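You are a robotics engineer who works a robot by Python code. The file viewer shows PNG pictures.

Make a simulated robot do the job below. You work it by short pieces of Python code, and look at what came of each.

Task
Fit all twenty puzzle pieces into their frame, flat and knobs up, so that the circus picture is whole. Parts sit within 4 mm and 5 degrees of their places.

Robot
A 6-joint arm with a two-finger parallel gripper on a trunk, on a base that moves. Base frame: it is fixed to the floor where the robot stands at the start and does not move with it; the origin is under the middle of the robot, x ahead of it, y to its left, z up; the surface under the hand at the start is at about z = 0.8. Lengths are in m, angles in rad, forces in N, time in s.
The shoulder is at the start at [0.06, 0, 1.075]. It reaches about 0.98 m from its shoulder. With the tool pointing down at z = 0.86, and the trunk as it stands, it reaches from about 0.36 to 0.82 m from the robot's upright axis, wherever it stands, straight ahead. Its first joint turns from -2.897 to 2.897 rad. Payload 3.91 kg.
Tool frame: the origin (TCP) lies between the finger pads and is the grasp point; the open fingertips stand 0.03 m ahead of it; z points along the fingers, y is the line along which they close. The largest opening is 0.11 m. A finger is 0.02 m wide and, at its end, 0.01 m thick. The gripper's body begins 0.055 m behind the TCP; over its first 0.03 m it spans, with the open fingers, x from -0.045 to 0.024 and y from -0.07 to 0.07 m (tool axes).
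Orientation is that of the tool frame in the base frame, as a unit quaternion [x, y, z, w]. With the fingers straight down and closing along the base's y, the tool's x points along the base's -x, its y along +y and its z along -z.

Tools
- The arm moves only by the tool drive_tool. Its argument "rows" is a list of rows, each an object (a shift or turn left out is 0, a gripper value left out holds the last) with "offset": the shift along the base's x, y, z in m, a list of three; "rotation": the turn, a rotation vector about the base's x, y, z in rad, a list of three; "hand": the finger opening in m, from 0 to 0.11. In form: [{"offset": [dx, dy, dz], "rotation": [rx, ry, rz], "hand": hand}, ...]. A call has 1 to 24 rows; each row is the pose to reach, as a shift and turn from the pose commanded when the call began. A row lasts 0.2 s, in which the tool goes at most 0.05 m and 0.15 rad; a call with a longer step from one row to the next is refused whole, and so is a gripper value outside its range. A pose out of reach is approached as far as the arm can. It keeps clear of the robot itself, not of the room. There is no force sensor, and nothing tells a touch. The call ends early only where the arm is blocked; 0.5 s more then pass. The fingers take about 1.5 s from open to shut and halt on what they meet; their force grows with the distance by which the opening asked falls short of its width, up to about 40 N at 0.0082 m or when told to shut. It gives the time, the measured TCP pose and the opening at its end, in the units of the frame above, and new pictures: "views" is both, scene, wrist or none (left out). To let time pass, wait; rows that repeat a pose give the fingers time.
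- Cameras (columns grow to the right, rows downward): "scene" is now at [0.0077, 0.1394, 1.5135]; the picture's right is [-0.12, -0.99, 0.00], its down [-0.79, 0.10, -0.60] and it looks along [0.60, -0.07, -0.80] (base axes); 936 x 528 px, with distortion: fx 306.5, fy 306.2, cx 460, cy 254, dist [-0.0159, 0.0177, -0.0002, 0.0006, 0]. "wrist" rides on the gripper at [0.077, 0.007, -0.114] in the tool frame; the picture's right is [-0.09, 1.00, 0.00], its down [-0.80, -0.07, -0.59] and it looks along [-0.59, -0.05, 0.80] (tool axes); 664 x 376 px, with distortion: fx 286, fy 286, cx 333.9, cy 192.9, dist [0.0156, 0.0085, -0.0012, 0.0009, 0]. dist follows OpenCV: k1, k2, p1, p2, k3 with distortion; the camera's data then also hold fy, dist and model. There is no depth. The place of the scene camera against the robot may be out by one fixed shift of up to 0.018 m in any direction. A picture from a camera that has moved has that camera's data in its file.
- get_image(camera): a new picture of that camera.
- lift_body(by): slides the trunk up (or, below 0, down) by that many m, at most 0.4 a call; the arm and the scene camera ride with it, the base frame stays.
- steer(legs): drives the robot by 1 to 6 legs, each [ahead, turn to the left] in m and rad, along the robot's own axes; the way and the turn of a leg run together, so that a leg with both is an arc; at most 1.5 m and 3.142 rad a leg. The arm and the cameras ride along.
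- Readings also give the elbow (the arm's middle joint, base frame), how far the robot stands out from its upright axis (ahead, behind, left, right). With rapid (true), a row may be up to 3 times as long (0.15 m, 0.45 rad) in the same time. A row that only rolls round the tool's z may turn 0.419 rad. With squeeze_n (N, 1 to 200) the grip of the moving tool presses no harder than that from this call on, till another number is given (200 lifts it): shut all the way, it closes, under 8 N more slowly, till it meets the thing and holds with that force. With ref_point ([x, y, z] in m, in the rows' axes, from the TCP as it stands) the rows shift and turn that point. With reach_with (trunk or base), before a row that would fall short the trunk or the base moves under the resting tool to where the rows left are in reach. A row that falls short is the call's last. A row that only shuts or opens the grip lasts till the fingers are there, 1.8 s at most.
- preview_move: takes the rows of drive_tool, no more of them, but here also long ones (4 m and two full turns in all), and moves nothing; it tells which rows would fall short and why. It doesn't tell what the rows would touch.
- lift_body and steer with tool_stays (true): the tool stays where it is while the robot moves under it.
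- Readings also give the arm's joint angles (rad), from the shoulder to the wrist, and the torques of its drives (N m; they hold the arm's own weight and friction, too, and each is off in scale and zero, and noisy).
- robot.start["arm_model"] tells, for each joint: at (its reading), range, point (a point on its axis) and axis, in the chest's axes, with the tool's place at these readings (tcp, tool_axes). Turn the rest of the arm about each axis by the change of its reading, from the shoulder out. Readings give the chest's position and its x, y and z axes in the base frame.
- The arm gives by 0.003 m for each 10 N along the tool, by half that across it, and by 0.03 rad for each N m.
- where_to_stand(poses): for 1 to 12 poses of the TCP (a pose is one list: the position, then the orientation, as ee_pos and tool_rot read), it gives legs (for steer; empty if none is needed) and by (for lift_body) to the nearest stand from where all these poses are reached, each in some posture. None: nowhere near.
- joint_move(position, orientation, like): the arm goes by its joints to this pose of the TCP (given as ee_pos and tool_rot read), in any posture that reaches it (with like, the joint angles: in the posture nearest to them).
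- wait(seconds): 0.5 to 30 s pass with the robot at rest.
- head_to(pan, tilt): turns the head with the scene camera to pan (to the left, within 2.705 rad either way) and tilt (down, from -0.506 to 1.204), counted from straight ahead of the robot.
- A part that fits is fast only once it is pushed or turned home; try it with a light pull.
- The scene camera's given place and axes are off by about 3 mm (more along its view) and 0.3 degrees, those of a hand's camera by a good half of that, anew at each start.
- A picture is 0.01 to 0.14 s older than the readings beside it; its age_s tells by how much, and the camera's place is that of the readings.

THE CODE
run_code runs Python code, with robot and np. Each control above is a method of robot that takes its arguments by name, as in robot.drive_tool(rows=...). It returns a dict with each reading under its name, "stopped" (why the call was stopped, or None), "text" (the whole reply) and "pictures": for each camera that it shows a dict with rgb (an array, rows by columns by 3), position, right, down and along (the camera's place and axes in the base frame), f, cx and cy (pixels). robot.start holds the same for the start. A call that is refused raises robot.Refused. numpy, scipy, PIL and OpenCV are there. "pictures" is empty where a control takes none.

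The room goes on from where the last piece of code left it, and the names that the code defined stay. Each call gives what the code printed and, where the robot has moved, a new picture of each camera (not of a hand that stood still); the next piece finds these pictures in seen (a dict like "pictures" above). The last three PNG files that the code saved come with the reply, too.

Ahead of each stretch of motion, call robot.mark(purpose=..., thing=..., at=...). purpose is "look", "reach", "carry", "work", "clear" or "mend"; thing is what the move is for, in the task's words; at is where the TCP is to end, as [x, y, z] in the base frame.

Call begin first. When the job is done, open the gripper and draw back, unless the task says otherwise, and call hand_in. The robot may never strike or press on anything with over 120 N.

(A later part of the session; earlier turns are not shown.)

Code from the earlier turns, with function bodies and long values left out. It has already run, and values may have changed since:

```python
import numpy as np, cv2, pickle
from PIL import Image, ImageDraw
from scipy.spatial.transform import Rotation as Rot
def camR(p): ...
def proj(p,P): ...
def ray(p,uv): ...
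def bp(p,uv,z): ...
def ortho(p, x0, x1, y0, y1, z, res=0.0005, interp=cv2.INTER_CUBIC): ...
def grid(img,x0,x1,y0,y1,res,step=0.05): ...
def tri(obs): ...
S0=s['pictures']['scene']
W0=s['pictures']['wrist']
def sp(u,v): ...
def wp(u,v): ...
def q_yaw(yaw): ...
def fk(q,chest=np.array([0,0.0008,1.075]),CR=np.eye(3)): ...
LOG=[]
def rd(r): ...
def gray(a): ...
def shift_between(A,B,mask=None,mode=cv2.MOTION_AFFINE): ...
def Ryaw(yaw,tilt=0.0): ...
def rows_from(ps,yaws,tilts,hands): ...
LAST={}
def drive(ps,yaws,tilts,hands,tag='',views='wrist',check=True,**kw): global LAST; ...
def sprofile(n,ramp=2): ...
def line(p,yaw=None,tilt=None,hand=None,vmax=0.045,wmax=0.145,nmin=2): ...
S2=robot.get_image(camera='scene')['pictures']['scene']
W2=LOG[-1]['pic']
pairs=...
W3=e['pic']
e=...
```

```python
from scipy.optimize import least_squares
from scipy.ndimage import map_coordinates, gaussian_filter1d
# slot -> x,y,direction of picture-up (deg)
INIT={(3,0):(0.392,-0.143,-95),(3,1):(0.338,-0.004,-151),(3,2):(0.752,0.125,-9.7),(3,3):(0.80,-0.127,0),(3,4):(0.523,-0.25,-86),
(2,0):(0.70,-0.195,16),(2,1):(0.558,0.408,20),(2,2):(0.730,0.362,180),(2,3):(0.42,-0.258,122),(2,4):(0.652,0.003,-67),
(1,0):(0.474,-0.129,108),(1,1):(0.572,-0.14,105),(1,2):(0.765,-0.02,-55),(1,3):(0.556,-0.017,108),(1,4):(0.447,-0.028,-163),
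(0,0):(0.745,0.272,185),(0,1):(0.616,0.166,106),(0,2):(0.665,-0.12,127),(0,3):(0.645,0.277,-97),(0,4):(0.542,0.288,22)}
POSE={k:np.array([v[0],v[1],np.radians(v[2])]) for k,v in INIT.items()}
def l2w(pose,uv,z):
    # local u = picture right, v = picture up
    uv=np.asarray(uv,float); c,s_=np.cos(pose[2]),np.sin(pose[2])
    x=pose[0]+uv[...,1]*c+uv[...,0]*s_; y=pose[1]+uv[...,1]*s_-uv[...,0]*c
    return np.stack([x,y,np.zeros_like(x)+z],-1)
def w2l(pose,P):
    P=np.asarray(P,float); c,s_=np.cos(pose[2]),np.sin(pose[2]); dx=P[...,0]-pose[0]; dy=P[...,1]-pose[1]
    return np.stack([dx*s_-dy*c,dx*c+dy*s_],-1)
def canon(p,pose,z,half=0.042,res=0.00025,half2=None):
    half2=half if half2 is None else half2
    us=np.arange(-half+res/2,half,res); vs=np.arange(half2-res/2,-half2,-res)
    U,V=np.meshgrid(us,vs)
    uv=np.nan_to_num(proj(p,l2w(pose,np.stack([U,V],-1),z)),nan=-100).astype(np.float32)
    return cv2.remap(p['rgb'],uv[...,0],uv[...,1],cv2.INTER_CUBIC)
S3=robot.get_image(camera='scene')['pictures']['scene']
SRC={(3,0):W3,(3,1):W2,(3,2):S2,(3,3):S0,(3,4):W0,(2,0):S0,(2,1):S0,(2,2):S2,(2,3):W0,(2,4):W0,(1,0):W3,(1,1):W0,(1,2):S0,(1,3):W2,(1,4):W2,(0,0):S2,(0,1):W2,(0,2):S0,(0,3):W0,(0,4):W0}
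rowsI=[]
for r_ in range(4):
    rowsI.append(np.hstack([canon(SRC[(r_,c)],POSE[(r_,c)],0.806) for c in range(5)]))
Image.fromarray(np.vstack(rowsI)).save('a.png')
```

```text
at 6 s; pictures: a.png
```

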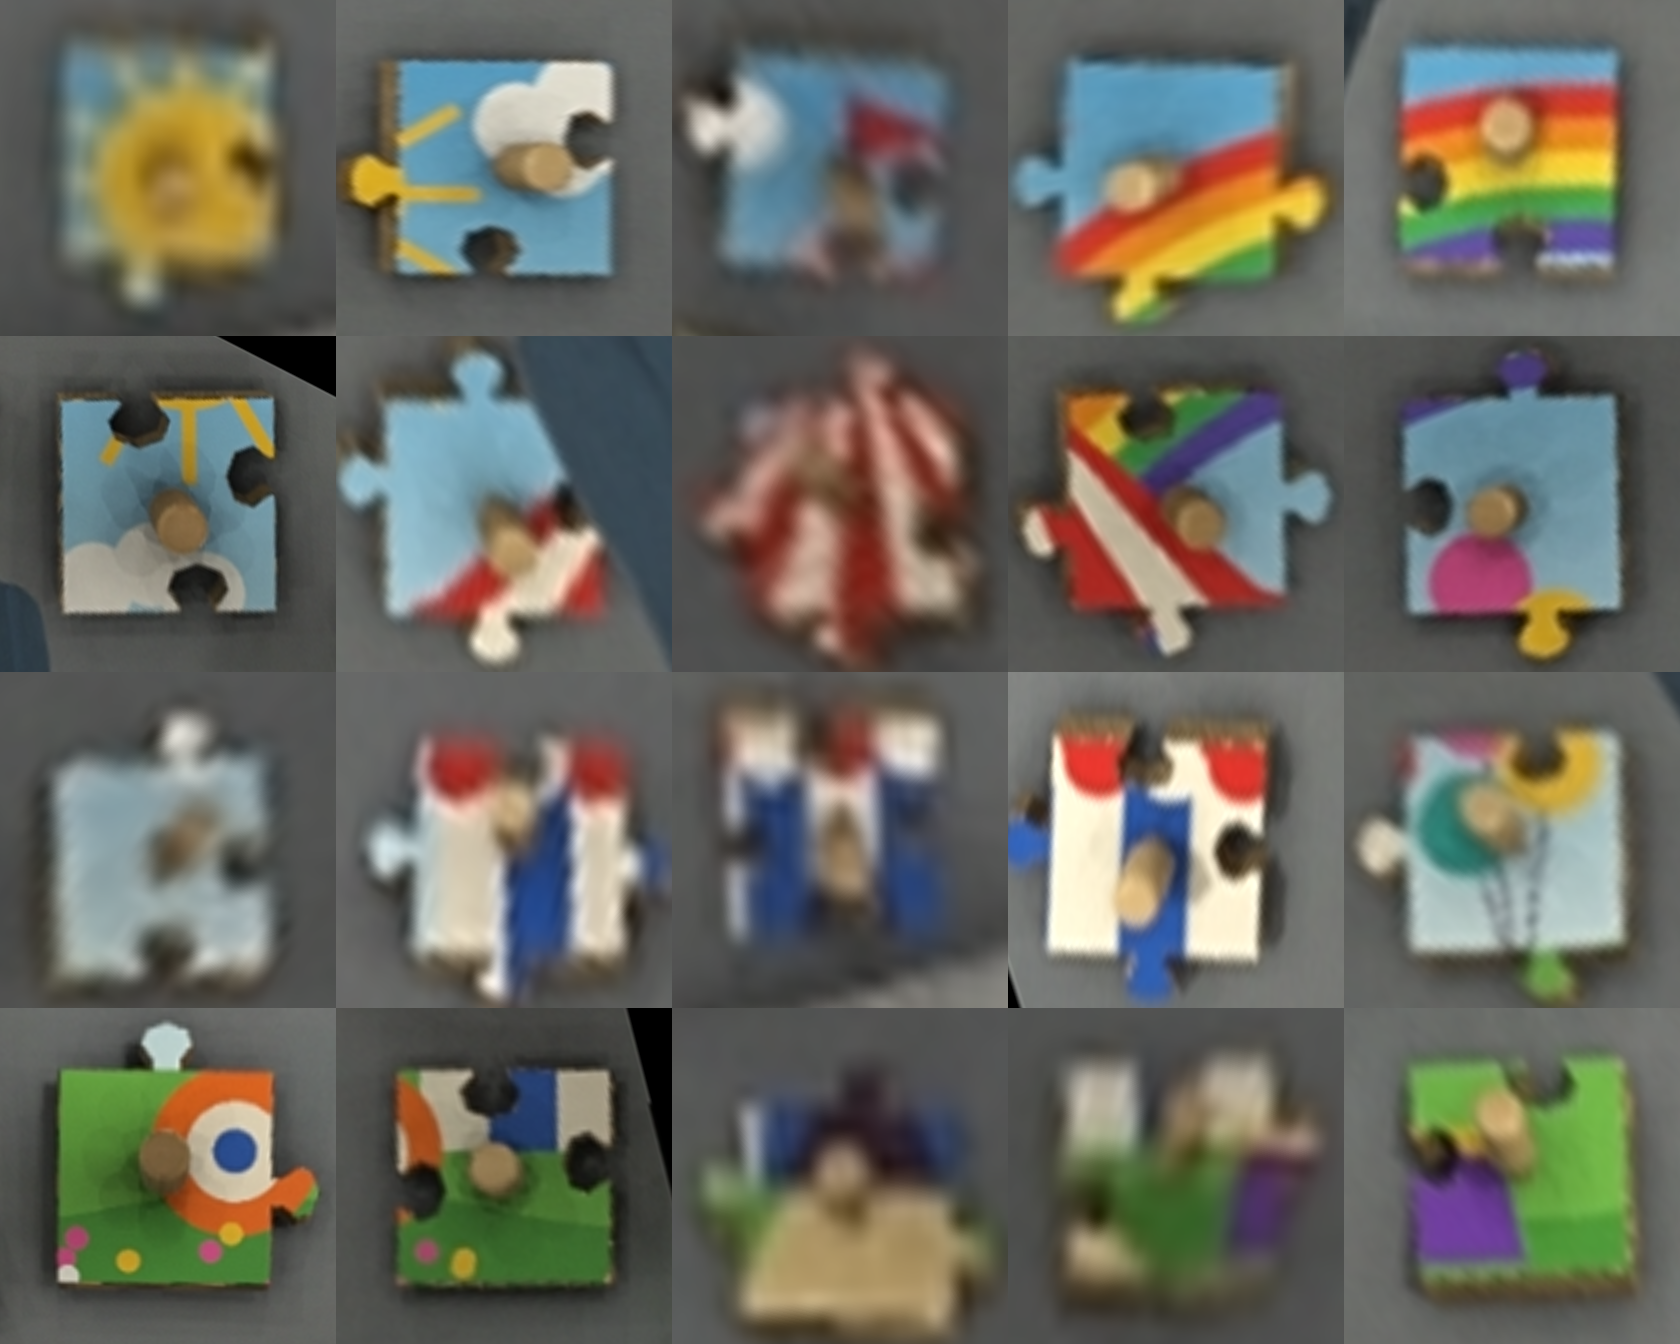

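```python
# seams: owner, offset(mm)
VS={(0,0):('R',-3.7),(0,1):('R',7.4),(0,2):('R',-3.7),(0,3):('L',-7.4),(1,0):('R',7.4),(1,1):('R',0),(1,2):('R',-7.4),(1,3):('L',0),
(2,0):('R',0),(2,1):('L',-3.7),(2,2):('R',0),(2,3):('R',0),(3,0):('L',-3.7),(3,1):('R',3.7),(3,2):('L',-7.4),(3,3):('L',3.7)}
HS={(0,0):('U',-7.4),(0,1):('D',-3.7),(0,2):('D',3.7),(0,3):('U',-7.4),(0,4):('D',3.7),(1,0):('D',7.4),(1,1):('U',0),(1,2):('U',-3.7),(1,3):('U',-3.7),(1,4):('U',7.4),
(2,0):('D',0),(2,1):('U',-3.7),(2,2):('D',3.7),(2,3):('U',-3.7),(2,4):('U',7.4)}
def sides(k):
    r,c=k; out=[]  # (normal, tangent, type, offset)
    t=HS.get((r-1,c)); out.append(((0,1),(1,0),0 if t is None else (1 if t[0]=='D' else -1),0 if t is None else t[1]*1e-3))
    t=VS.get((r,c));   out.append(((1,0),(0,1),0 if t is None else (1 if t[0]=='L' else -1),0 if t is None else t[1]*1e-3))
    t=HS.get((r,c));   out.append(((0,-1),(1,0),0 if t is None else (1 if t[0]=='U' else -1),0 if t is None else t[1]*1e-3))
    t=VS.get((r,c-1)); out.append(((-1,0),(0,1),0 if t is None else (1 if t[0]=='R' else -1),0 if t is None else t[1]*1e-3))
    return [(np.array(n,float),np.array(t_,float),ty,o) for n,t_,ty,o in out]
G=dict(h=0.0265,zt=0.806,zf=0.808,fw=0.136,fh=0.109,fb=0.0155,kh=0.015)
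def piece_samples(k,step=0.0015):
    pts=[];ns=[];sid=[]
    for i,(n,t,ty,o) in enumerate(sides(k)):
        for a in np.arange(-0.024,0.0241,step):
            if ty!=0 and abs(a-o)<0.009: continue
            pts.append(n*G['h']+t*a); ns.append(n); sid.append(i)
    return np.array(pts),np.array(ns),np.array(sid)
def outline(k,h=None):
    h=G['h'] if h is None else h; out=[]
    for (n,t,ty,o),sg in zip(sides(k),(1,-1,-1,1)):
        seg=[n*h-sg*t*h]
        if ty==1: prof=[(-3.4,0),(-3.4,2.3),(-6.1,5.3),(-4.4,9.6),(0,11.6),(4.4,9.6),(6.1,5.3),(3.4,2.3),(3.4,0)]
        elif ty==-1: prof=[(-4.6,0),(-4.6,-0.7),(-7.3,-3.9),(-5.3,-9.3),(0,-11.6),(5.3,-9.3),(7.3,-3.9),(4.6,-0.7),(4.6,0)]
        else: prof=[]
        for a,b in prof: seg.append(n*(h+b*1e-3)+t*(o+sg*a*1e-3))
        out+=seg
    return np.array(out)
CAMT=np.array([0.0772,0.0065,-0.1134])
CAMRT=Rot.from_matrix(np.array([-0.0878,0.9961,0.0003,-0.8021,-0.0704,-0.593,-0.5908,-0.0524,0.8052]).reshape(3,3)).as_matrix()
def toolcam():
    return dict(position=CAMT,right=CAMRT[0],down=CAMRT[1],along=CAMRT[2],f=286.,fy=286.,cx=333.9,cy=192.9,dist=W0['dist'])
def hand_mask(width,grow=3):
    m=np.zeros((376,664),np.uint8); tc=toolcam()
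    cv2.fillPoly(m,[np.array([(0,376),(0,300),(100,240),(130,232),(545,208),(590,230),(664,300),(664,376)])],1)
    m[:3]=1;m[:,:2]=1;m[:,-2:]=1
    for sg in(-1,1):
        for (z0,z1,t0,t1) in((0.03,0.004,0.0095,0.012),(0.006,-0.055,0.017,0.021)):
            P=[(x,sg*(width/2+y),z) for x in(-0.011,0.011) for z,t in((z0,t0),(z1,t1)) for y in(0,t)]
            hull=cv2.convexHull(np.round(proj(tc,np.array(P))).astype(np.int32)); cv2.fillPoly(m,[hull],1)
    return cv2.dilate(m,np.ones((2*grow+1,2*grow+1),np.uint8))
def detect(p,P,N,win,mask=None,sig=None,inner=0.0):
    # P (n,3) edge points, N (n,3) outward normals -> measured pixel, strength
    offs=np.arange(-win,win+1e-9,0.0001); T=np.cross(N,[0,0,1.0])
    img=p['rgb'].astype(np.float32); prof=0
    for dt in(-0.0006,0,0.0006):
        uv=proj(p,P[:,None]+N[:,None]*offs[None,:,None]+T[:,None]*dt); uv=np.nan_to_num(uv,nan=-100).astype(np.float32)
        prof=prof+np.stack([map_coordinates(img[...,c],[uv[...,1],uv[...,0]],order=1,mode='nearest') for c in range(3)],-1)/3
    uv0=proj(p,P); ppm=np.linalg.norm(proj(p,P+N*0.001)-uv0,axis=1)
    ok=np.isfinite(uv0).all(1)&(uv0[:,0]>3)&(uv0[:,0]<img.shape[1]-4)&(uv0[:,1]>3)&(uv0[:,1]<img.shape[0]-4)
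    out=np.zeros(len(P)); st=np.zeros(len(P))
    for i in np.where(ok)[0]:
        if mask is not None and mask[int(round(uv0[i,1])),int(round(uv0[i,0]))]: ok[i]=False; continue
        g=np.linalg.norm(gaussian_filter1d(prof[i],5.0/ppm[i],axis=0,order=1,mode='nearest'),axis=1)*10/ppm[i]
        pk=np.where((g[1:-1]>g[:-2])&(g[1:-1]>=g[2:]))[0]+1
        if len(pk)==0: ok[i]=False; continue
        sc=g[pk]*np.exp(-0.5*(offs[pk]/(sig or win))**2)*np.exp(-inner*offs[pk]*1e3)
        j=pk[np.argmax(sc)]
        den=g[j-1]-2*g[j]+g[j+1]; d=0.5*(g[j-1]-g[j+1])/den if den<0 else 0
        out[i]=offs[j]+d*1e-4; st[i]=g[j]
    ok&=st>7
    return proj(p,P+N*out[:,None]),ok,st,ppm
def nrm_w(pose,ns): return l2w([0,0,pose[2]],ns,0)
def fit_piece(p,k,pose,z,mask=None,wins=(0.005,0.003,0.002),free_h=False,verbose=False):
    pose=np.array(pose,float); pts,ns,sid=piece_samples(k); dh=0
    for w in wins:
        uv,ok,st,ppm=detect(p,l2w(pose,pts+ns*dh,z),nrm_w(pose,ns),w,mask,inner=0.15)
        if ok.sum()<12: return None
        Q=bp(p,uv[ok],z)
        def f(x): return np.r_[((w2l(x[:3],Q)*ns[ok]).sum(1)-G['h']-x[3])*1e3,(x[:2]-pose[:2])*30,x[3]*1e3*(0.1 if free_h else 30)]
        sol=least_squares(f,np.r_[pose,dh],loss='cauchy',f_scale=max(0.25,w*150),x_scale=[1e-3,1e-3,0.03,1e-3]); pose=sol.x[:3]; dh=sol.x[3]
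    res=sol.fun[:-3]
    return dict(pose=pose,dh=dh,uv=uv[ok],ns=ns[ok],sid=sid[ok],res=res,ppm=ppm[ok],mad=np.median(abs(res)),cnt=[int(((sid[ok]==i)&(abs(res)<0.5)).sum()) for i in range(4)])
def show_fit(p,k,pose,z,ft=None,half=0.042,res=0.00025,knob=True):
    im=canon(p,pose,z,half,res).copy(); px=lambda L:np.stack([(L[...,0]+half)/res-.5,(half-L[...,1])/res-.5],-1)
    cv2.polylines(im,[np.round(px(outline(k))*16).astype(np.int32)],True,(255,0,255),1,cv2.LINE_AA,4)
    if knob:
        a=np.linspace(0,6.283,40); C=np.stack([np.cos(a),np.sin(a)],-1)*0.006
        L=w2l(pose,bp(p,proj(p,l2w(pose,C,z+G['kh'])),z)); cv2.polylines(im,[np.round(px(L)*16).astype(np.int32)],True,(0,255,255),1,cv2.LINE_AA,4)
    if ft is not None:
        for q in px(w2l(pose,bp(p,ft['uv'],z))): cv2.circle(im,(int(round(q[0])),int(round(q[1]))),1,(255,255,0),-1)
    return im
ims=[]
for e in LOG:
    if e['tag']=='lifted': continue
    m=hand_mask(e['r']['width'])
    for k in POSE:
        uv=proj(e['pic'],l2w(POSE[k],np.zeros(2),0.806))
        if not(np.isfinite(uv).all() and 10<uv[0]<654 and 10<uv[1]<366) or m[int(uv[1]),int(uv[0])]: continue
        ft=fit_piece(e['pic'],k,POSE[k],0.806,m,wins=(0.007,0.004,0.003),free_h=True)
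        if ft is None: continue
        print(e['tag'],k,np.round(ft['pose'][:2]*1e3,1),round(np.degrees(ft['pose'][2]),1),'a',round(2e3*(G['h']+ft['dh']),2),round(ft['mad'],2),ft['cnt'])
        ims.append(show_fit(e['pic'],k,ft['pose'],0.806,ft))
while len(ims)%6: ims.append(ims[0]*0)
Image.fromarray(np.vstack([np.hstack(ims[i:i+6]) for i in range(0,len(ims),6)])).save('a.png')
v=W3['rgb'].copy(); v[hand_mask(0.07)>0,0]=200; Image.fromarray(v).resize((1328,752)).save('b.png')
```

```text
start (3, 0) [ 389.3 -143.2] -95.6 a 53.32 0.17 [21, 19, 21, 33]
start (3, 1) [336.1  -4.6] -151.1 a 53.38 0.2 [3, 13, 25, 21]
start (3, 4) [ 520.7 -251.8] -83.5 a 53.26 0.29 [20, 18, 12, 18]
start (2, 3) [ 417.  -262.5] 119.7 a 52.97 0.18 [13, 21, 21, 21]
start (2, 4) [651.1   3.4] -65.2 a 53.33 0.19 [15, 32, 20, 13]
start (1, 0) [ 470.4 -129.7] 108.8 a 53.29 0.11 [20, 21, 21, 33]
start (1, 1) [ 569.5 -141.3] 105.5 a 53.39 0.14 [8, 0, 8, 20]
start (1, 4) [445.1 -28.7] -161.5 a 53.08 0.09 [13, 33, 21, 19]
start (0, 1) [614.2 165.2] 105.5 a 53.17 0.19 [33, 19, 20, 16]
start (0, 3) [646.9 277.6] -98.4 a 53.13 0.17 [33, 16, 16, 16]
start (0, 4) [536.7 286.7] 21.8 a 52.14 0.33 [19, 27, 16, 9]
way1 (3, 1) [338.4  -3.7] -150.8 a 53.42 0.18 [21, 18, 27, 21]
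way1 (3, 2) [750.8 123.5] -11.8 a 52.93 0.13 [12, 0, 24, 9]
way1 (2, 4) [653.2   4.6] -65.2 a 53.0 0.16 [3, 33, 0, 0]
way1 (1, 0) [ 472.6 -128.8] 108.9 a 53.15 0.11 [21, 21, 21, 33]
way1 (1, 3) [555.9 -16.1] 109.1 a 52.97 0.16 [15, 21, 18, 15]
way1 (1, 4) [447.2 -27.9] -161.4 a 53.04 0.12 [14, 33, 21, 18]
way1 (0, 1) [616.2 166.1] 105.5 a 52.94 0.07 [33, 21, 21, 18]
hover18 (3, 0) [ 392.7 -142.8] -95.5 a 53.1 0.13 [21, 21, 26, 31]
hover18 (1, 0) [ 474.3 -129.4] 108.6 a 53.09 0.07 [21, 21, 21, 33]
hover18 (1, 1) [ 573.6 -141.2] 105.4 a 53.06 0.07 [15, 0, 17, 21]
at 6 s; pictures: b.png
```

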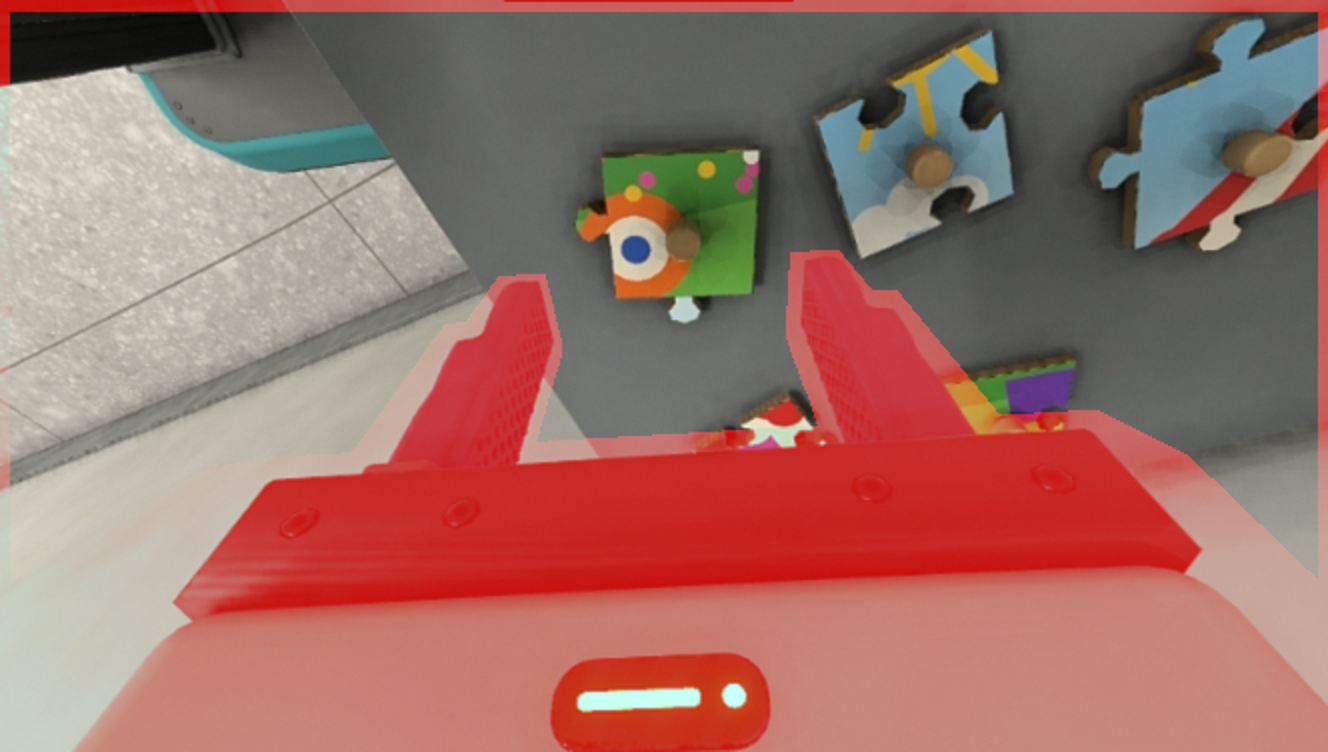

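```python
from scipy.sparse import lil_matrix
HE=np.zeros(6)  # hand-eye correction in tool axes: dt(m), dr(rad)
def tool_pose(e):
    # best raw estimate of the tool pose from the readings (camera + ee), nominal mount
    p=e['pic']; Rc=CAMRT.T@camR(p); Rc=Rot.from_matrix(Rc.T)
    Re=Rot.from_quat(e['r']['tool_rot'])
    R=Rc*Rot.from_rotvec((Rc.inv()*Re).as_rotvec()*0.35)
    t1=np.array(p['position'])-R.apply(CAMT); t2=np.array(e['r']['ee_pos'])
    return 0.35*t1+0.65*t2,R
def cam_from(t,R,he=None,rgb=None):
    he=HE if he is None else he
    M=(R*Rot.from_rotvec(he[3:])).as_matrix()@CAMRT.T
    return dict(position=t+R.apply(CAMT+he[:3]),right=M[:,0],down=M[:,1],along=M[:,2],f=286.,fy=286.,cx=333.9,cy=192.9,dist=W0['dist'],rgb=rgb)
def tpose(e,d=None):
    if 'raw' not in e: e['raw']=tool_pose(e)
    t,R=e['raw']; d=e.get('d',np.zeros(6)) if d is None else d
    return t+d[:3],Rot.from_rotvec(d[3:])*R
def cam(e,d=None,he=None): return cam_from(*tpose(e,d),he,e['pic']['rgb'])
FR=np.array([0.375,0.225,np.radians(15)])
def frame_samples(step=0.004):
    pts=[];ns=[];sid=[]
    for i,(n,t) in enumerate((((0,1),(1,0)),((1,0),(0,1)),((0,-1),(1,0)),((-1,0),(0,1)))):
        n=np.array(n,float);t=np.array(t,float); d=G['fh'] if i%2==0 else G['fw']; L=G['fw'] if i%2==0 else G['fh']
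        for a in np.arange(-L+0.003,L-0.002,step): pts.append(n*d+t*a); ns.append(-n); sid.append(i)
        for a in np.arange(-L-0.012,L+0.0125,step): pts.append(n*(d+G['fb'])+t*a); ns.append(n); sid.append(i+4)
    return np.array(pts),np.array(ns),np.array(sid)
def frame_res(L,ns,sid,g):
    d=np.where(sid%2==0,g['fh'],g['fw'])
    return (L*ns).sum(1)-np.where(sid<4,-d,d+g['fb'])
def show_frame(p,fr,res=0.00025,ob=None):
    im=canon(p,fr,G['zf'],0.17,res,0.14).copy(); px=lambda L:np.stack([(L[...,0]+0.17)/res-.5,(0.14-L[...,1])/res-.5],-1)
    for b in(0,G['fb']):
        w,h=G['fw']+b,G['fh']+b
        cv2.polylines(im,[np.round(px(np.array([(-w,-h),(w,-h),(w,h),(-w,h)]))*16).astype(np.int32)],True,(255,0,255),1,cv2.LINE_AA,4)
    if ob is not None:
        for q in px(w2l(fr,bp(p,ob['uv'],G['zf']))): cv2.circle(im,(int(round(q[0])),int(round(q[1]))),1,(255,0,0),-1)
    return im
# frame from the start wrist picture: inner corners
c1=bp(W0,[wp(929,403),wp(1462,213)],0.808); print(c1,np.linalg.norm(c1[0]-c1[1]))
d=c1[0]-c1[1]; a=np.arctan2(d[1],d[0])+np.pi/2; print(np.degrees(a))
FR=np.r_[c1.mean(0)[:2]-0.109*np.array([np.cos(a),np.sin(a)]),a]
Image.fromarray(np.vstack([show_frame(W0,FR)[:700],show_frame(W2,FR)[:700]])).save('b.png')
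Image.fromarray(show_frame(S0,FR)).save('c.png')
Image.fromarray(np.vstack([np.hstack(ims[i:i+5]) for i in range(1,21,5)])).save('a.png')
```

```text
[[0.50868242 0.12449146 0.808     ]
 [0.43620669 0.38752545 0.808     ]] 0.2728362362661627
15.404879318329684
at 6 s; pictures: b.png, c.png, a.png
```

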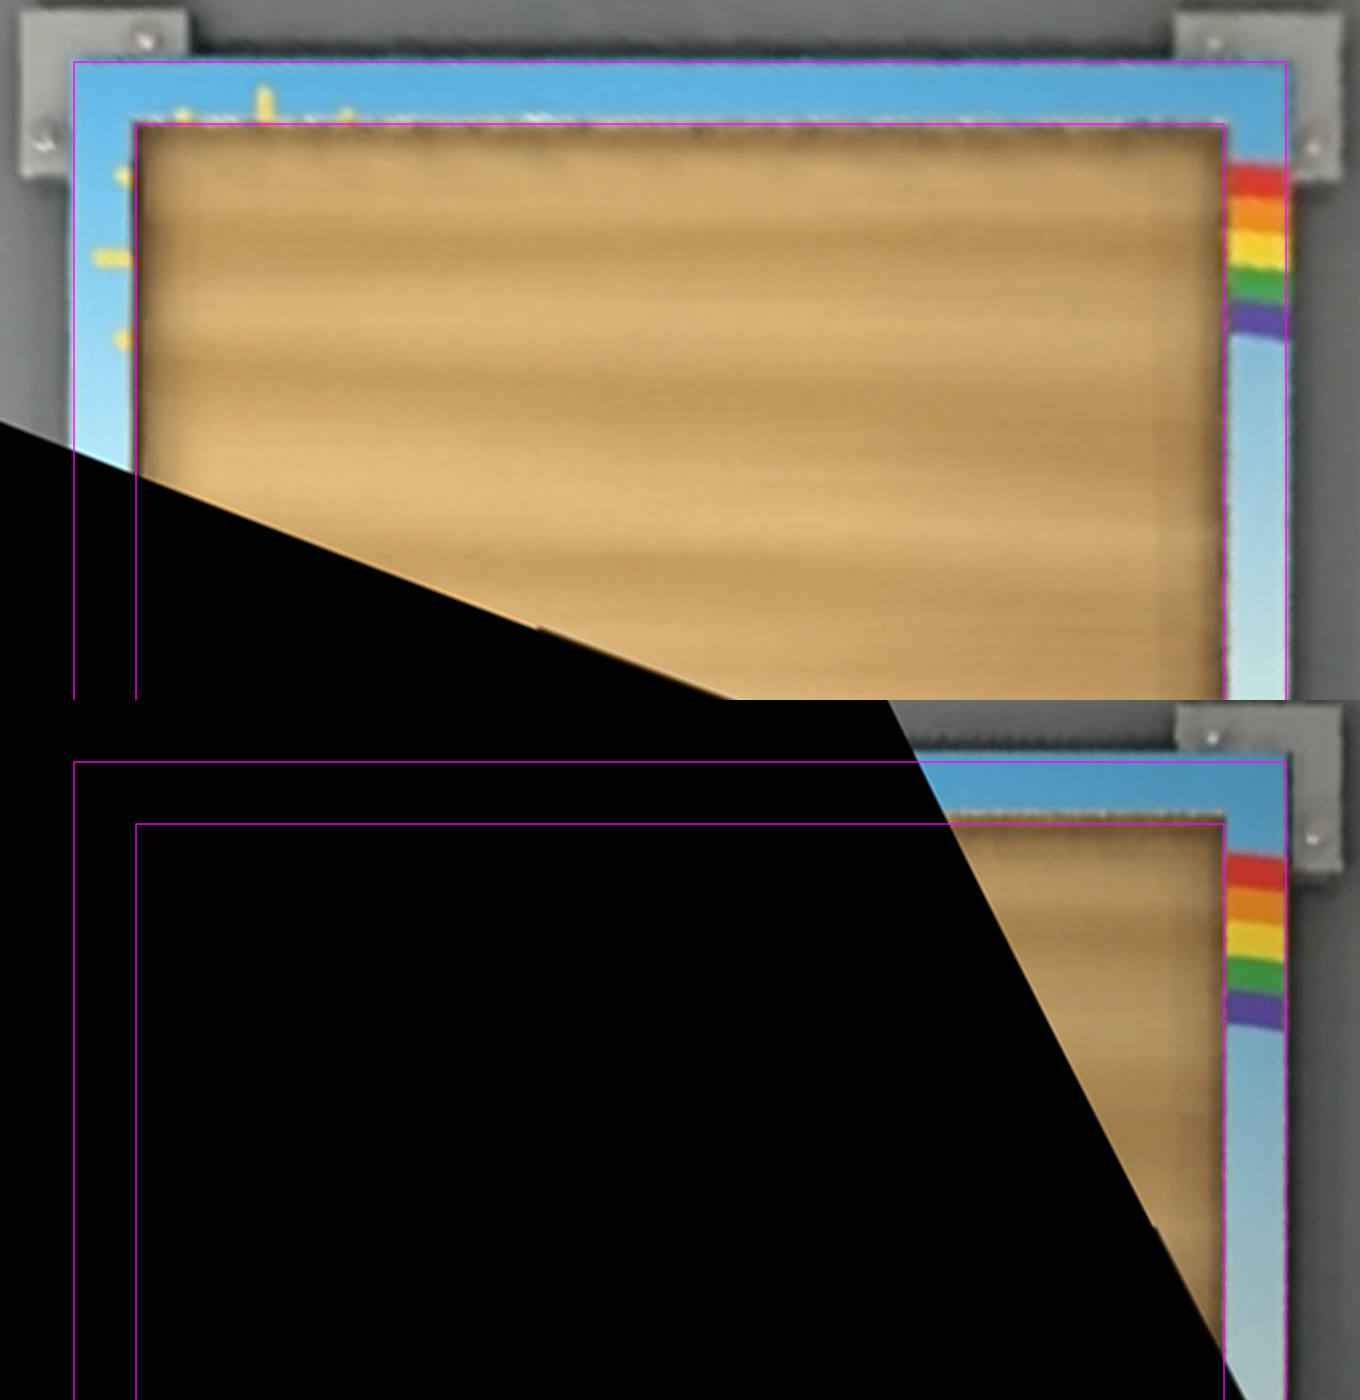

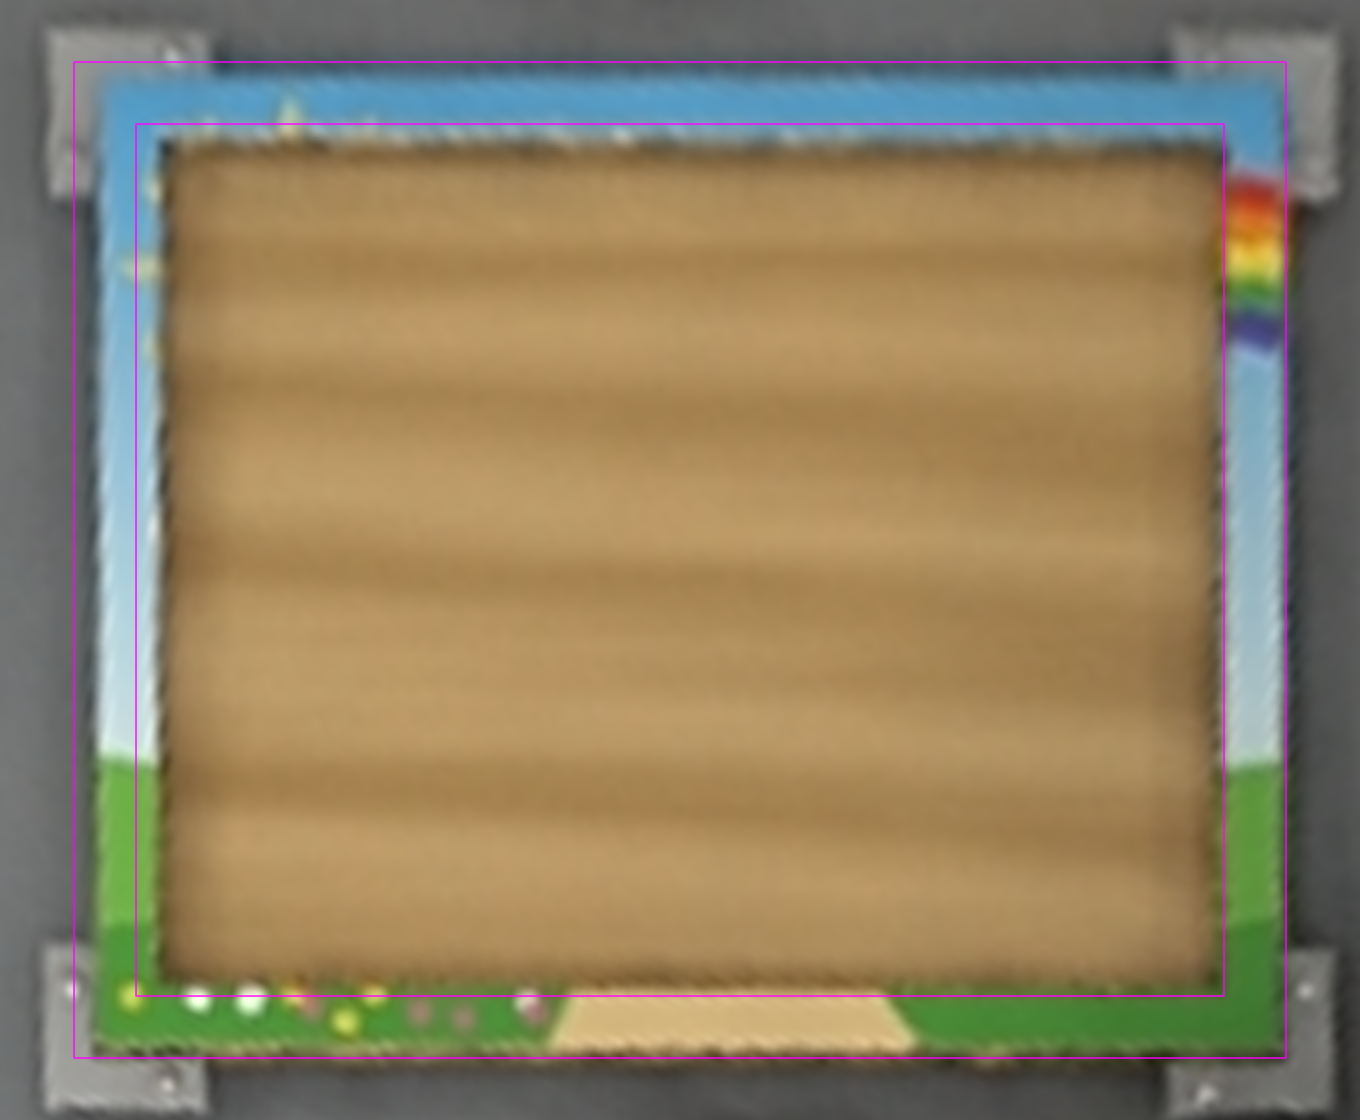

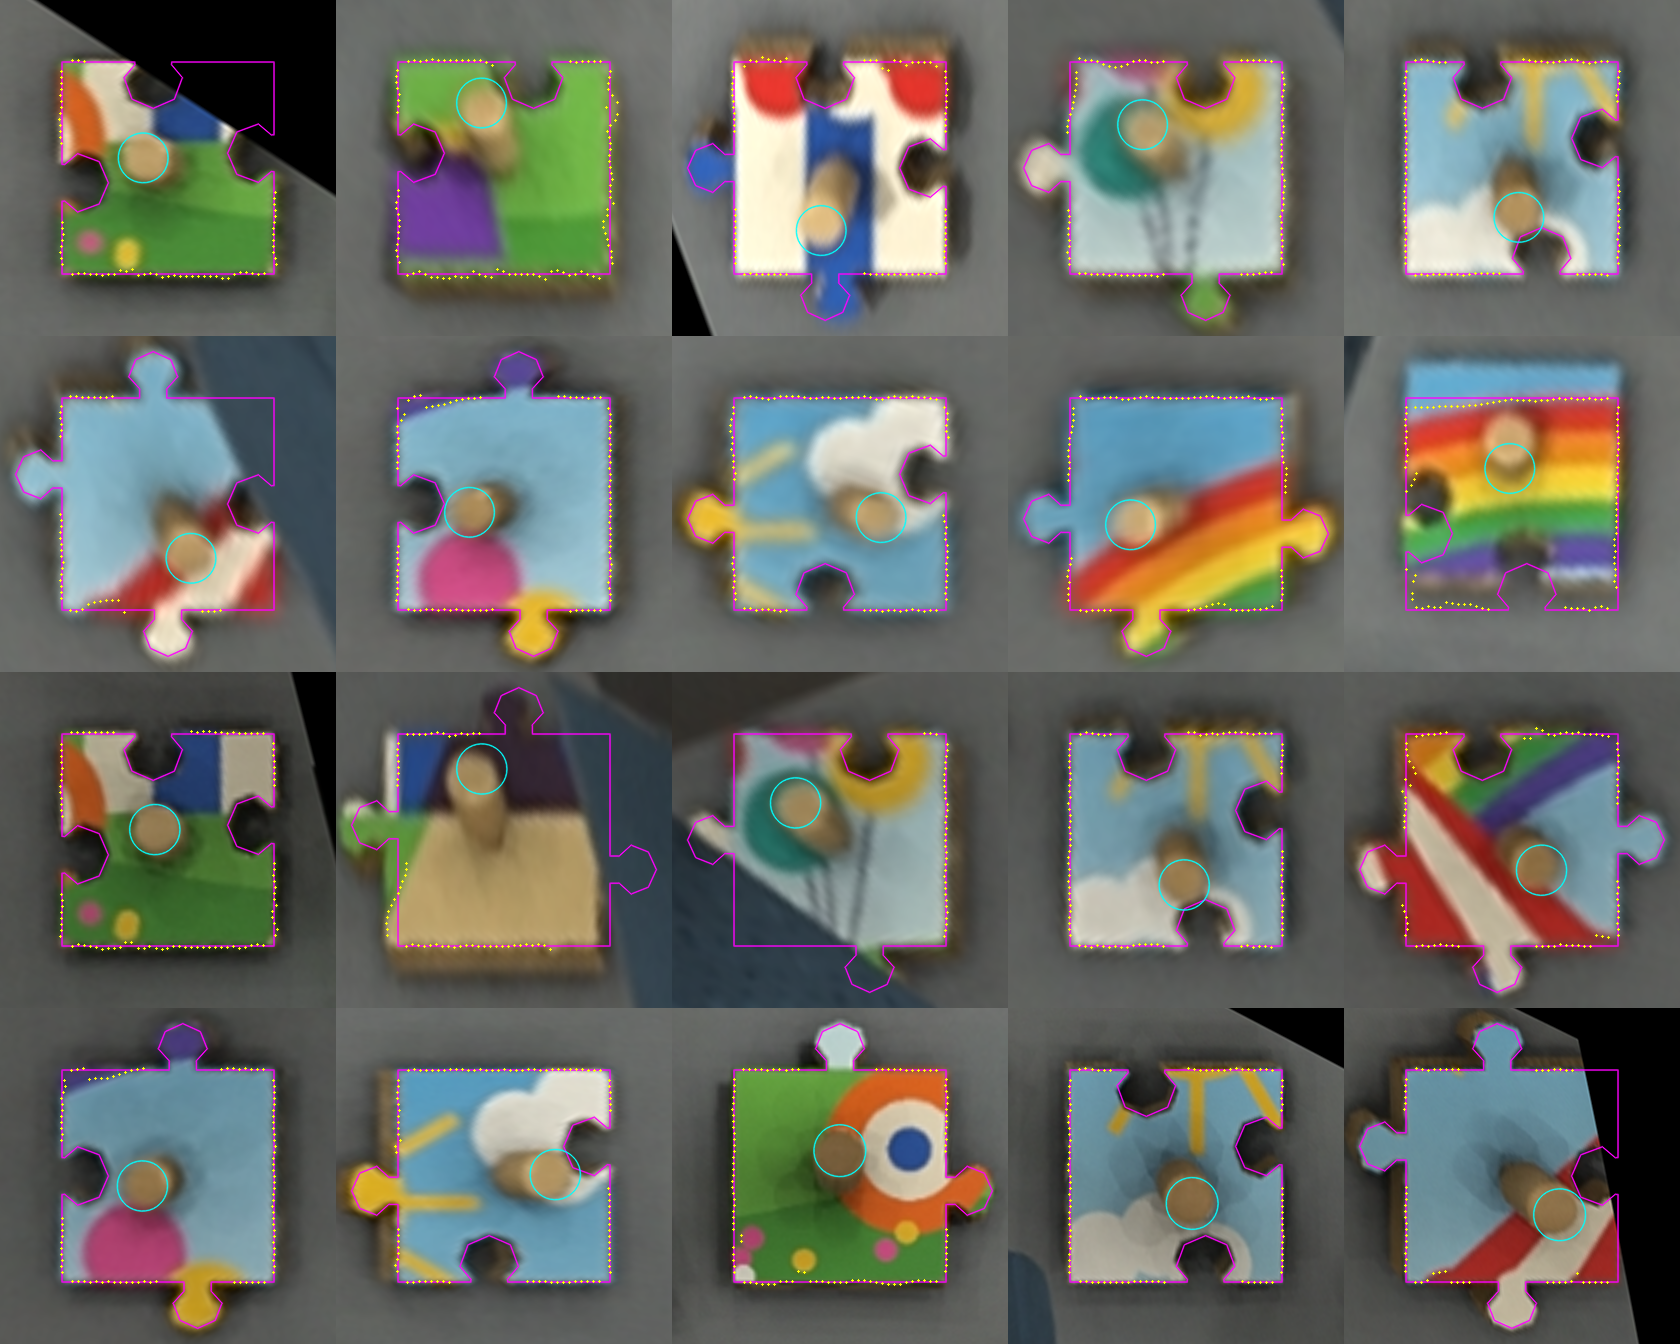

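```python
G['kh']=0.014
def dense_outline(k,step=0.001):
    o=outline(k); o2=np.roll(o,-1,0); P=[];N=[]
    for a,b in zip(o,o2):
        L=np.linalg.norm(b-a); n=max(1,int(round(L/step))); t=(b-a)/L
        for i in range(n): P.append(a+(b-a)*(i+.5)/n); N.append((-t[1],t[0]))
    return np.array(P),np.array(N)
def coarse(p,k,pose,z,mask=None,rng=0.008,arng=6,astep=1.0,d=0.0007):
    res=0.00025*2; half=0.042+rng; best=(-1,None); P,N=dense_outline(k); n=int(rng/res)
    pm=dict(p); pm['rgb']=np.repeat(((1-(mask if mask is not None else np.zeros(p['rgb'].shape[:2],np.uint8)))*255).astype(np.uint8)[...,None],3,2)
    for da in np.radians(np.arange(-arng,arng+.01,astep)):
        ps=np.array([pose[0],pose[1],pose[2]+da])
        im=cv2.GaussianBlur(canon(p,ps,z,half,res).astype(np.float32),(0,0),0.8); ok=canon(pm,ps,z,half,res)[...,0]>200
        ix=lambda L:(np.round((half-L[:,1])/res-.5).astype(int),np.round((L[:,0]+half)/res-.5).astype(int))
        r1,c1=ix(P-N*d); r2,c2=ix(P+N*d); sh=np.arange(-n,n+1)
        R1=r1[:,None,None]+sh[None,:,None];C1=c1[:,None,None]+sh[None,None,:];R2=r2[:,None,None]+sh[None,:,None];C2=c2[:,None,None]+sh[None,None,:]
        A=im[R1,C1];B=im[R2,C2]; v=ok[R1,C1]&ok[R2,C2]
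        sc=np.minimum(np.linalg.norm(A-B,axis=-1),90)*np.where(A.max(-1)>B.max(-1)-5,1,0.3)
        sc=(sc*v).sum(0)/(v.sum(0)+20)
        i,j=np.unravel_index(np.argmax(sc),sc.shape)
        if sc[i,j]>best[0]: best=(sc[i,j],np.r_[l2w(ps,np.array([sh[j]*res,-sh[i]*res]),0)[:2],ps[2]])
    return best[1],best[0]
def fit_frame(p,fr,mask,wins=(0.005,0.003,0.002)):
    fr=np.array(fr,float); pts,ns,sid=frame_samples(); f0=fr.copy()
    for w in wins:
        uv,ok,st,ppm=detect(p,l2w(fr,pts,G['zf']),nrm_w(fr,ns),w,mask,inner=0.1)
        if ok.sum()<12: return None
        Q=bp(p,uv[ok],G['zf'])
        sol=least_squares(lambda x:np.r_[frame_res(w2l(x,Q),ns[ok],sid[ok],G)*1e3,(x-f0)*[100,100,30]],fr,loss='cauchy',f_scale=max(0.3,w*200),x_scale=[1e-3,1e-3,0.01]); fr=sol.x
    res=sol.fun[:-3]
    return dict(pose=fr,uv=uv[ok],ns=ns[ok],sid=sid[ok],res=res,ppm=ppm[ok],mad=np.median(abs(res)),cnt=[int(((sid[ok]==i)&(abs(res)<0.5)).sum()) for i in range(8)])
ONTABLE=set(POSE)
def observe_table(e,rng=0.008,arng=6,only=None):
    e['obs']=e.get('obs',{}); p=cam(e); m=hand_mask(e['r']['width']); ims=[]
    for k in (only or sorted(ONTABLE)):
        uv=proj(p,l2w(POSE[k],piece_samples(k)[0],G['zt'])); v=np.isfinite(uv).all(1)&(uv[:,0]>4)&(uv[:,0]<659)&(uv[:,1]>4)&(uv[:,1]<370)
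        v[v]=m[uv[v,1].astype(int),uv[v,0].astype(int)]==0
        if v.mean()<0.5: continue
        ps,sc=coarse(p,k,POSE[k],G['zt'],m,rng,arng)
        ft=fit_piece(p,k,ps,G['zt'],m,wins=(0.002,0.0015))
        if ft is None: continue
        print(' ',e['tag'],k,np.round(ft['pose'][:2]*1e3,1),round(np.degrees(ft['pose'][2]),1),'mad',round(ft['mad'],2),ft['cnt'],'sc',round(sc),'ppm',round(np.median(ft['ppm']),2))
        e['obs'][('T',k)]=ft; ims.append(show_fit(p,k,ft['pose'],G['zt'],ft))
    return ims
def sheet(ims,name,n=5):
    ims=list(ims); n=min(n,len(ims))
    while len(ims)%n: ims.append(ims[0]*0)
    Image.fromarray(np.vstack([np.hstack(ims[i:i+n]) for i in range(0,len(ims),n)])).save(name)
GK=['h','zt','zf','fw','fh','fb']
def BA(entries,verbose=True,he_sig=(0.0015,0.003)):
    global HE,FR
    E=[e for e in entries if e.get('obs')]
    keys=sorted({k for e in E for k in e['obs'] if k[0] in 'TP'})
    ki={k:15+3*i for i,k in enumerate(keys)}; ei=15+3*len(keys)
    init={}
    for e in E:
        for k,o in e['obs'].items(): init[k]=o['pose']
    x0=np.r_[HE,[G[k] for k in GK],FR,np.concatenate([init[k] for k in keys]),np.concatenate([e.get('d',np.zeros(6)) for e in E])]
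    nrm={}
    for i,e in enumerate(E):
        c=dict(toolcam(),right=np.array([1,0,0.]),down=np.array([0,1,0.]),along=np.array([0,0,1.]))
        for k,o in e['obs'].items(): nrm[i,k]=ray(c,o['uv'])
    def blk(x,i):
        e=E[i]; g=dict(zip(GK,x[6:12])); d=x[ei+6*i:ei+6*i+6]; c=cam(e,d,x[:6]); Rm=camR(c); out=[]
        for k,o in e['obs'].items():
            if k[0]=='H': continue
            D=nrm[i,k]@Rm; z=g['zt'] if k[0]=='T' else (g['zf'] if k[0]=='F' else g['zf']+G.get('dzp',0))
            Q=c['position']+D*((z-c['position'][2])/D[:,2])[:,None]
            rr=frame_res(w2l(x[12:15],Q),o['ns'],o['sid'],g) if k[0]=='F' else (w2l(x[ki[k]:ki[k]+3],Q)*o['ns']).sum(1)-g['h']
            rr=rr*1e3*o['ppm']/0.25  # in sigmas of 0.25 px
            out.append(np.sign(rr)*np.sqrt(np.log1p(rr**2))*0.45)
        out.append(d/np.array([4e-4]*3+[1e-3]*3))
        return np.concatenate(out)
    pri=lambda x:np.r_[x[:3]/he_sig[0],x[3:6]/he_sig[1],(x[6:12]-[0.0265,0.806,0.808,0.1365,0.1095,0.016])/0.005,(x[12:15]-x0[12:15])/0.02,(x[15:ei]-x0[15:ei])/0.02]
    x=x0.copy()
    for it in range(14):
        Hh=np.zeros((len(x),len(x))); b=np.zeros(len(x)); cost=0
        for i,e in enumerate(E):
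            idx=list(range(15))+[ki[k]+j for k in e['obs'] if k in ki for j in range(3)]+list(range(ei+6*i,ei+6*i+6))
            r0=blk(x,i); J=np.zeros((len(r0),len(idx)))
            for a,j in enumerate(idx):
                xx=x.copy(); xx[j]+=1e-6; J[:,a]=(blk(xx,i)-r0)/1e-6
            # IRLS form of the Cauchy loss
            n=len(r0)-6; s_=r0[:n]/0.45; rr=np.sign(s_)*np.sqrt(np.expm1(s_**2)); ds=np.where(abs(rr)>1e-6,rr/(1+rr**2)/np.where(abs(s_)>1e-9,s_,1),1)
            w=1/np.sqrt(1+(rr/(1.5 if it>3 else 6))**2); J[:n]*=(w/ds)[:,None]; r1=r0.copy(); r1[:n]=rr*w*0.45
            Hh[np.ix_(idx,idx)]+=J.T@J; b[idx]+=J.T@r1; cost+=r0@r0
        r0=pri(x); J=np.stack([(pri(x+1e-6*np.eye(len(x))[j])-r0)/1e-6 for j in range(ei)],1)
        Hh[:ei,:ei]+=J.T@J; b[:ei]+=J.T@r0
        dx=-np.linalg.solve(Hh,b); x+=dx
        if it>4 and abs(dx).max()<1e-5: break
    sd=np.sqrt(np.diag(np.linalg.inv(Hh)))
    HE=x[:6].copy(); G.update(zip(GK,x[6:12])); FR=x[12:15].copy()
    for k in keys:
        if k[0]=='T': POSE[k[1]]=x[ki[k]:ki[k]+3].copy()
    for i,e in enumerate(E): e['d']=x[ei+6*i:ei+6*i+6].copy()
    if verbose:
        print('cost',round(cost),'HE',np.round(HE*1e3,2),'+-',np.round(sd[:6]*1e3,2)); print({k:(round(G[k]*1e3,2),round(s_*1e3,2)) for k,s_ in zip(GK,sd[6:12])}); print('FR',np.round(FR[:2]*1e3,2),round(np.degrees(FR[2]),3),np.round(sd[12:15]*1e3,2))
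        for e in E[-8:]: print('  ',e['tag'],np.round(e['d']*1e3,2))
    return {k:x[ki[k]:ki[k]+3] for k in keys}
G['fw']=0.1365;G['fh']=0.1095;G['fb']=0.016
ims=[]
for e in LOG:
    ii=observe_table(e)
    if e['tag']!='lifted': ims+=ii
    ft=fit_frame(cam(e),FR,hand_mask(e['r']['width']))
    if ft: e['obs'][('F',)]=ft; print('frame',ft['pose'],ft['mad'],ft['cnt'])
BA(LOG)
sheet(ims,'a.png')
```

```text
start (0, 1) [614.4 165.4] 105.5 mad 0.12 [33, 21, 21, 21] sc 63 ppm 0.52
  start (0, 3) [646.9 277.8] -98.4 mad 0.13 [33, 21, 21, 21] sc 49 ppm 0.52
  start (0, 4) [544.7 290.1] 20.5 mad 0.12 [33, 33, 21, 18] sc 50 ppm 0.56
  start (1, 0) [ 470.9 -129.3] 108.8 mad 0.08 [21, 21, 21, 33] sc 78 ppm 0.69
  start (1, 1) [ 569.7 -140.8] 105.5 mad 0.1 [8, 0, 14, 21] sc 67 ppm 0.51
  start (1, 4) [445.6 -28.3] -161.5 mad 0.07 [15, 33, 21, 21] sc 70 ppm 0.62
  start (2, 3) [ 417.4 -262. ] 119.8 mad 0.1 [21, 21, 21, 20] sc 60 ppm 0.72
  start (2, 4) [651.4   3.8] -65.3 mad 0.1 [21, 33, 21, 18] sc 59 ppm 0.46
  start (3, 0) [ 389.8 -142.7] -95.6 mad 0.15 [21, 20, 28, 33] sc 60 ppm 0.76
  start (3, 1) [336.8  -4.2] -150.9 mad 0.21 [2, 13, 24, 21] sc 53 ppm 0.92
  start (3, 4) [ 521.1 -251.3] -83.5 mad 0.17 [21, 31, 30, 21] sc 32 ppm 0.59
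frame [0.36714138 0.22724426 0.26658558] 0.25630947782928626 [64, 20, 0, 17, 64, 45, 0, 16]
  lifted (0, 1) [613.9 165. ] 105.2 mad 0.11 [33, 21, 21, 21] sc 67 ppm 0.52
  lifted (0, 3) [646.4 277.2] -98.3 mad 0.16 [33, 21, 21, 20] sc 55 ppm 0.52
  lifted (0, 4) [544.3 289.6] 20.5 mad 0.11 [33, 33, 19, 15] sc 53 ppm 0.56
  lifted (1, 0) [ 470.2 -129.3] 108.8 mad 0.1 [21, 21, 21, 33] sc 79 ppm 0.69
  lifted (1, 1) [ 568.9 -141.1] 105.4 mad 0.09 [8, 0, 14, 21] sc 67 ppm 0.51
  lifted (1, 4) [445.  -28.6] -161.5 mad 0.1 [16, 33, 21, 21] sc 72 ppm 0.63
  lifted (2, 3) [ 416.7 -261.8] 119.7 mad 0.12 [21, 21, 21, 21] sc 61 ppm 0.72
  lifted (2, 4) [650.8   3.5] -65.2 mad 0.08 [21, 33, 21, 17] sc 65 ppm 0.46
  lifted (3, 0) [ 389.1 -142.8] -95.6 mad 0.14 [21, 20, 29, 33] sc 63 ppm 0.77
  lifted (3, 1) [336.4  -4.4] -151.1 mad 0.18 [3, 13, 23, 21] sc 53 ppm 0.92
  lifted (3, 4) [ 520.3 -251.1] -83.8 mad 0.17 [21, 25, 33, 21] sc 35 ppm 0.59
frame [0.36670968 0.22692652 0.26540581] 0.23455097878052888 [65, 18, 0, 18, 64, 45, 0, 16]
  way1 (0, 1) [616.  166.6] 105.5 mad 0.07 [33, 21, 21, 21] sc 75 ppm 0.96
  way1 (0, 3) [648.5 279. ] -98.5 mad 0.1 [33, 10, 0, 7] sc 67 ppm 1.33
  way1 (1, 0) [ 472.3 -128.5] 108.9 mad 0.12 [21, 21, 21, 33] sc 75 ppm 0.66
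  way1 (1, 3) [555.7 -15.8] 109.0 mad 0.1 [16, 21, 21, 19] sc 51 ppm 0.67
  way1 (1, 4) [446.9 -27.5] -161.4 mad 0.1 [16, 33, 21, 21] sc 69 ppm 0.8
  way1 (3, 0) [ 391.1 -142. ] -95.3 mad 0.12 [0, 5, 31, 28] sc 44 ppm 0.72
  way1 (3, 1) [338.   -3.3] -150.9 mad 0.17 [21, 19, 27, 21] sc 58 ppm 0.98
  way1 (3, 2) [751.4 127. ] -11.8 mad 0.09 [13, 0, 27, 20] sc 47 ppm 0.52
frame [0.36877504 0.22895099 0.26479013] 0.2682112539753173 [13, 4, 0, 0, 18, 39, 0, 0]
  hover18 (1, 0) [ 474.4 -129. ] 108.6 mad 0.07 [21, 21, 21, 33] sc 80 ppm 1.6
  hover18 (1, 1) [ 573.8 -140.9] 105.4 mad 0.08 [15, 0, 20, 21] sc 74 ppm 1.69
  hover18 (3, 0) [ 392.7 -142.5] -95.6 mad 0.12 [21, 21, 26, 33] sc 67 ppm 1.41
cost 219 HE [-0.84 -1.32  0.43  0.12 -1.9  -1.63] +- [0.58 0.62 1.39 0.85 1.02 2.42]
{'h': (np.float64(26.43), np.float64(0.07)), 'zt': (np.float64(807.43), np.float64(1.55)), 'zf': (np.float64(811.26), np.float64(1.6)), 'fw': (np.float64(135.74), np.float64(0.32)), 'fh': (np.float64(108.86), np.float64(4.85)), 'fb': (np.float64(15.28), np.float64(0.07))}
FR [368.24 225.39] 15.376 [4.74 1.45 2.5 ]
   start [-0.04 -0.2  -0.06  0.19  0.18 -0.09]
   lifted [ 0.27  0.32  0.21 -0.36  0.12  0.52]
   way1 [-0.   -0.16 -0.19  0.4  -0.66 -0.35]
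   hover18 [-0.07  0.19  0.05 -0.2   0.37  0.24]
at 6 s; pictures: a.png
```

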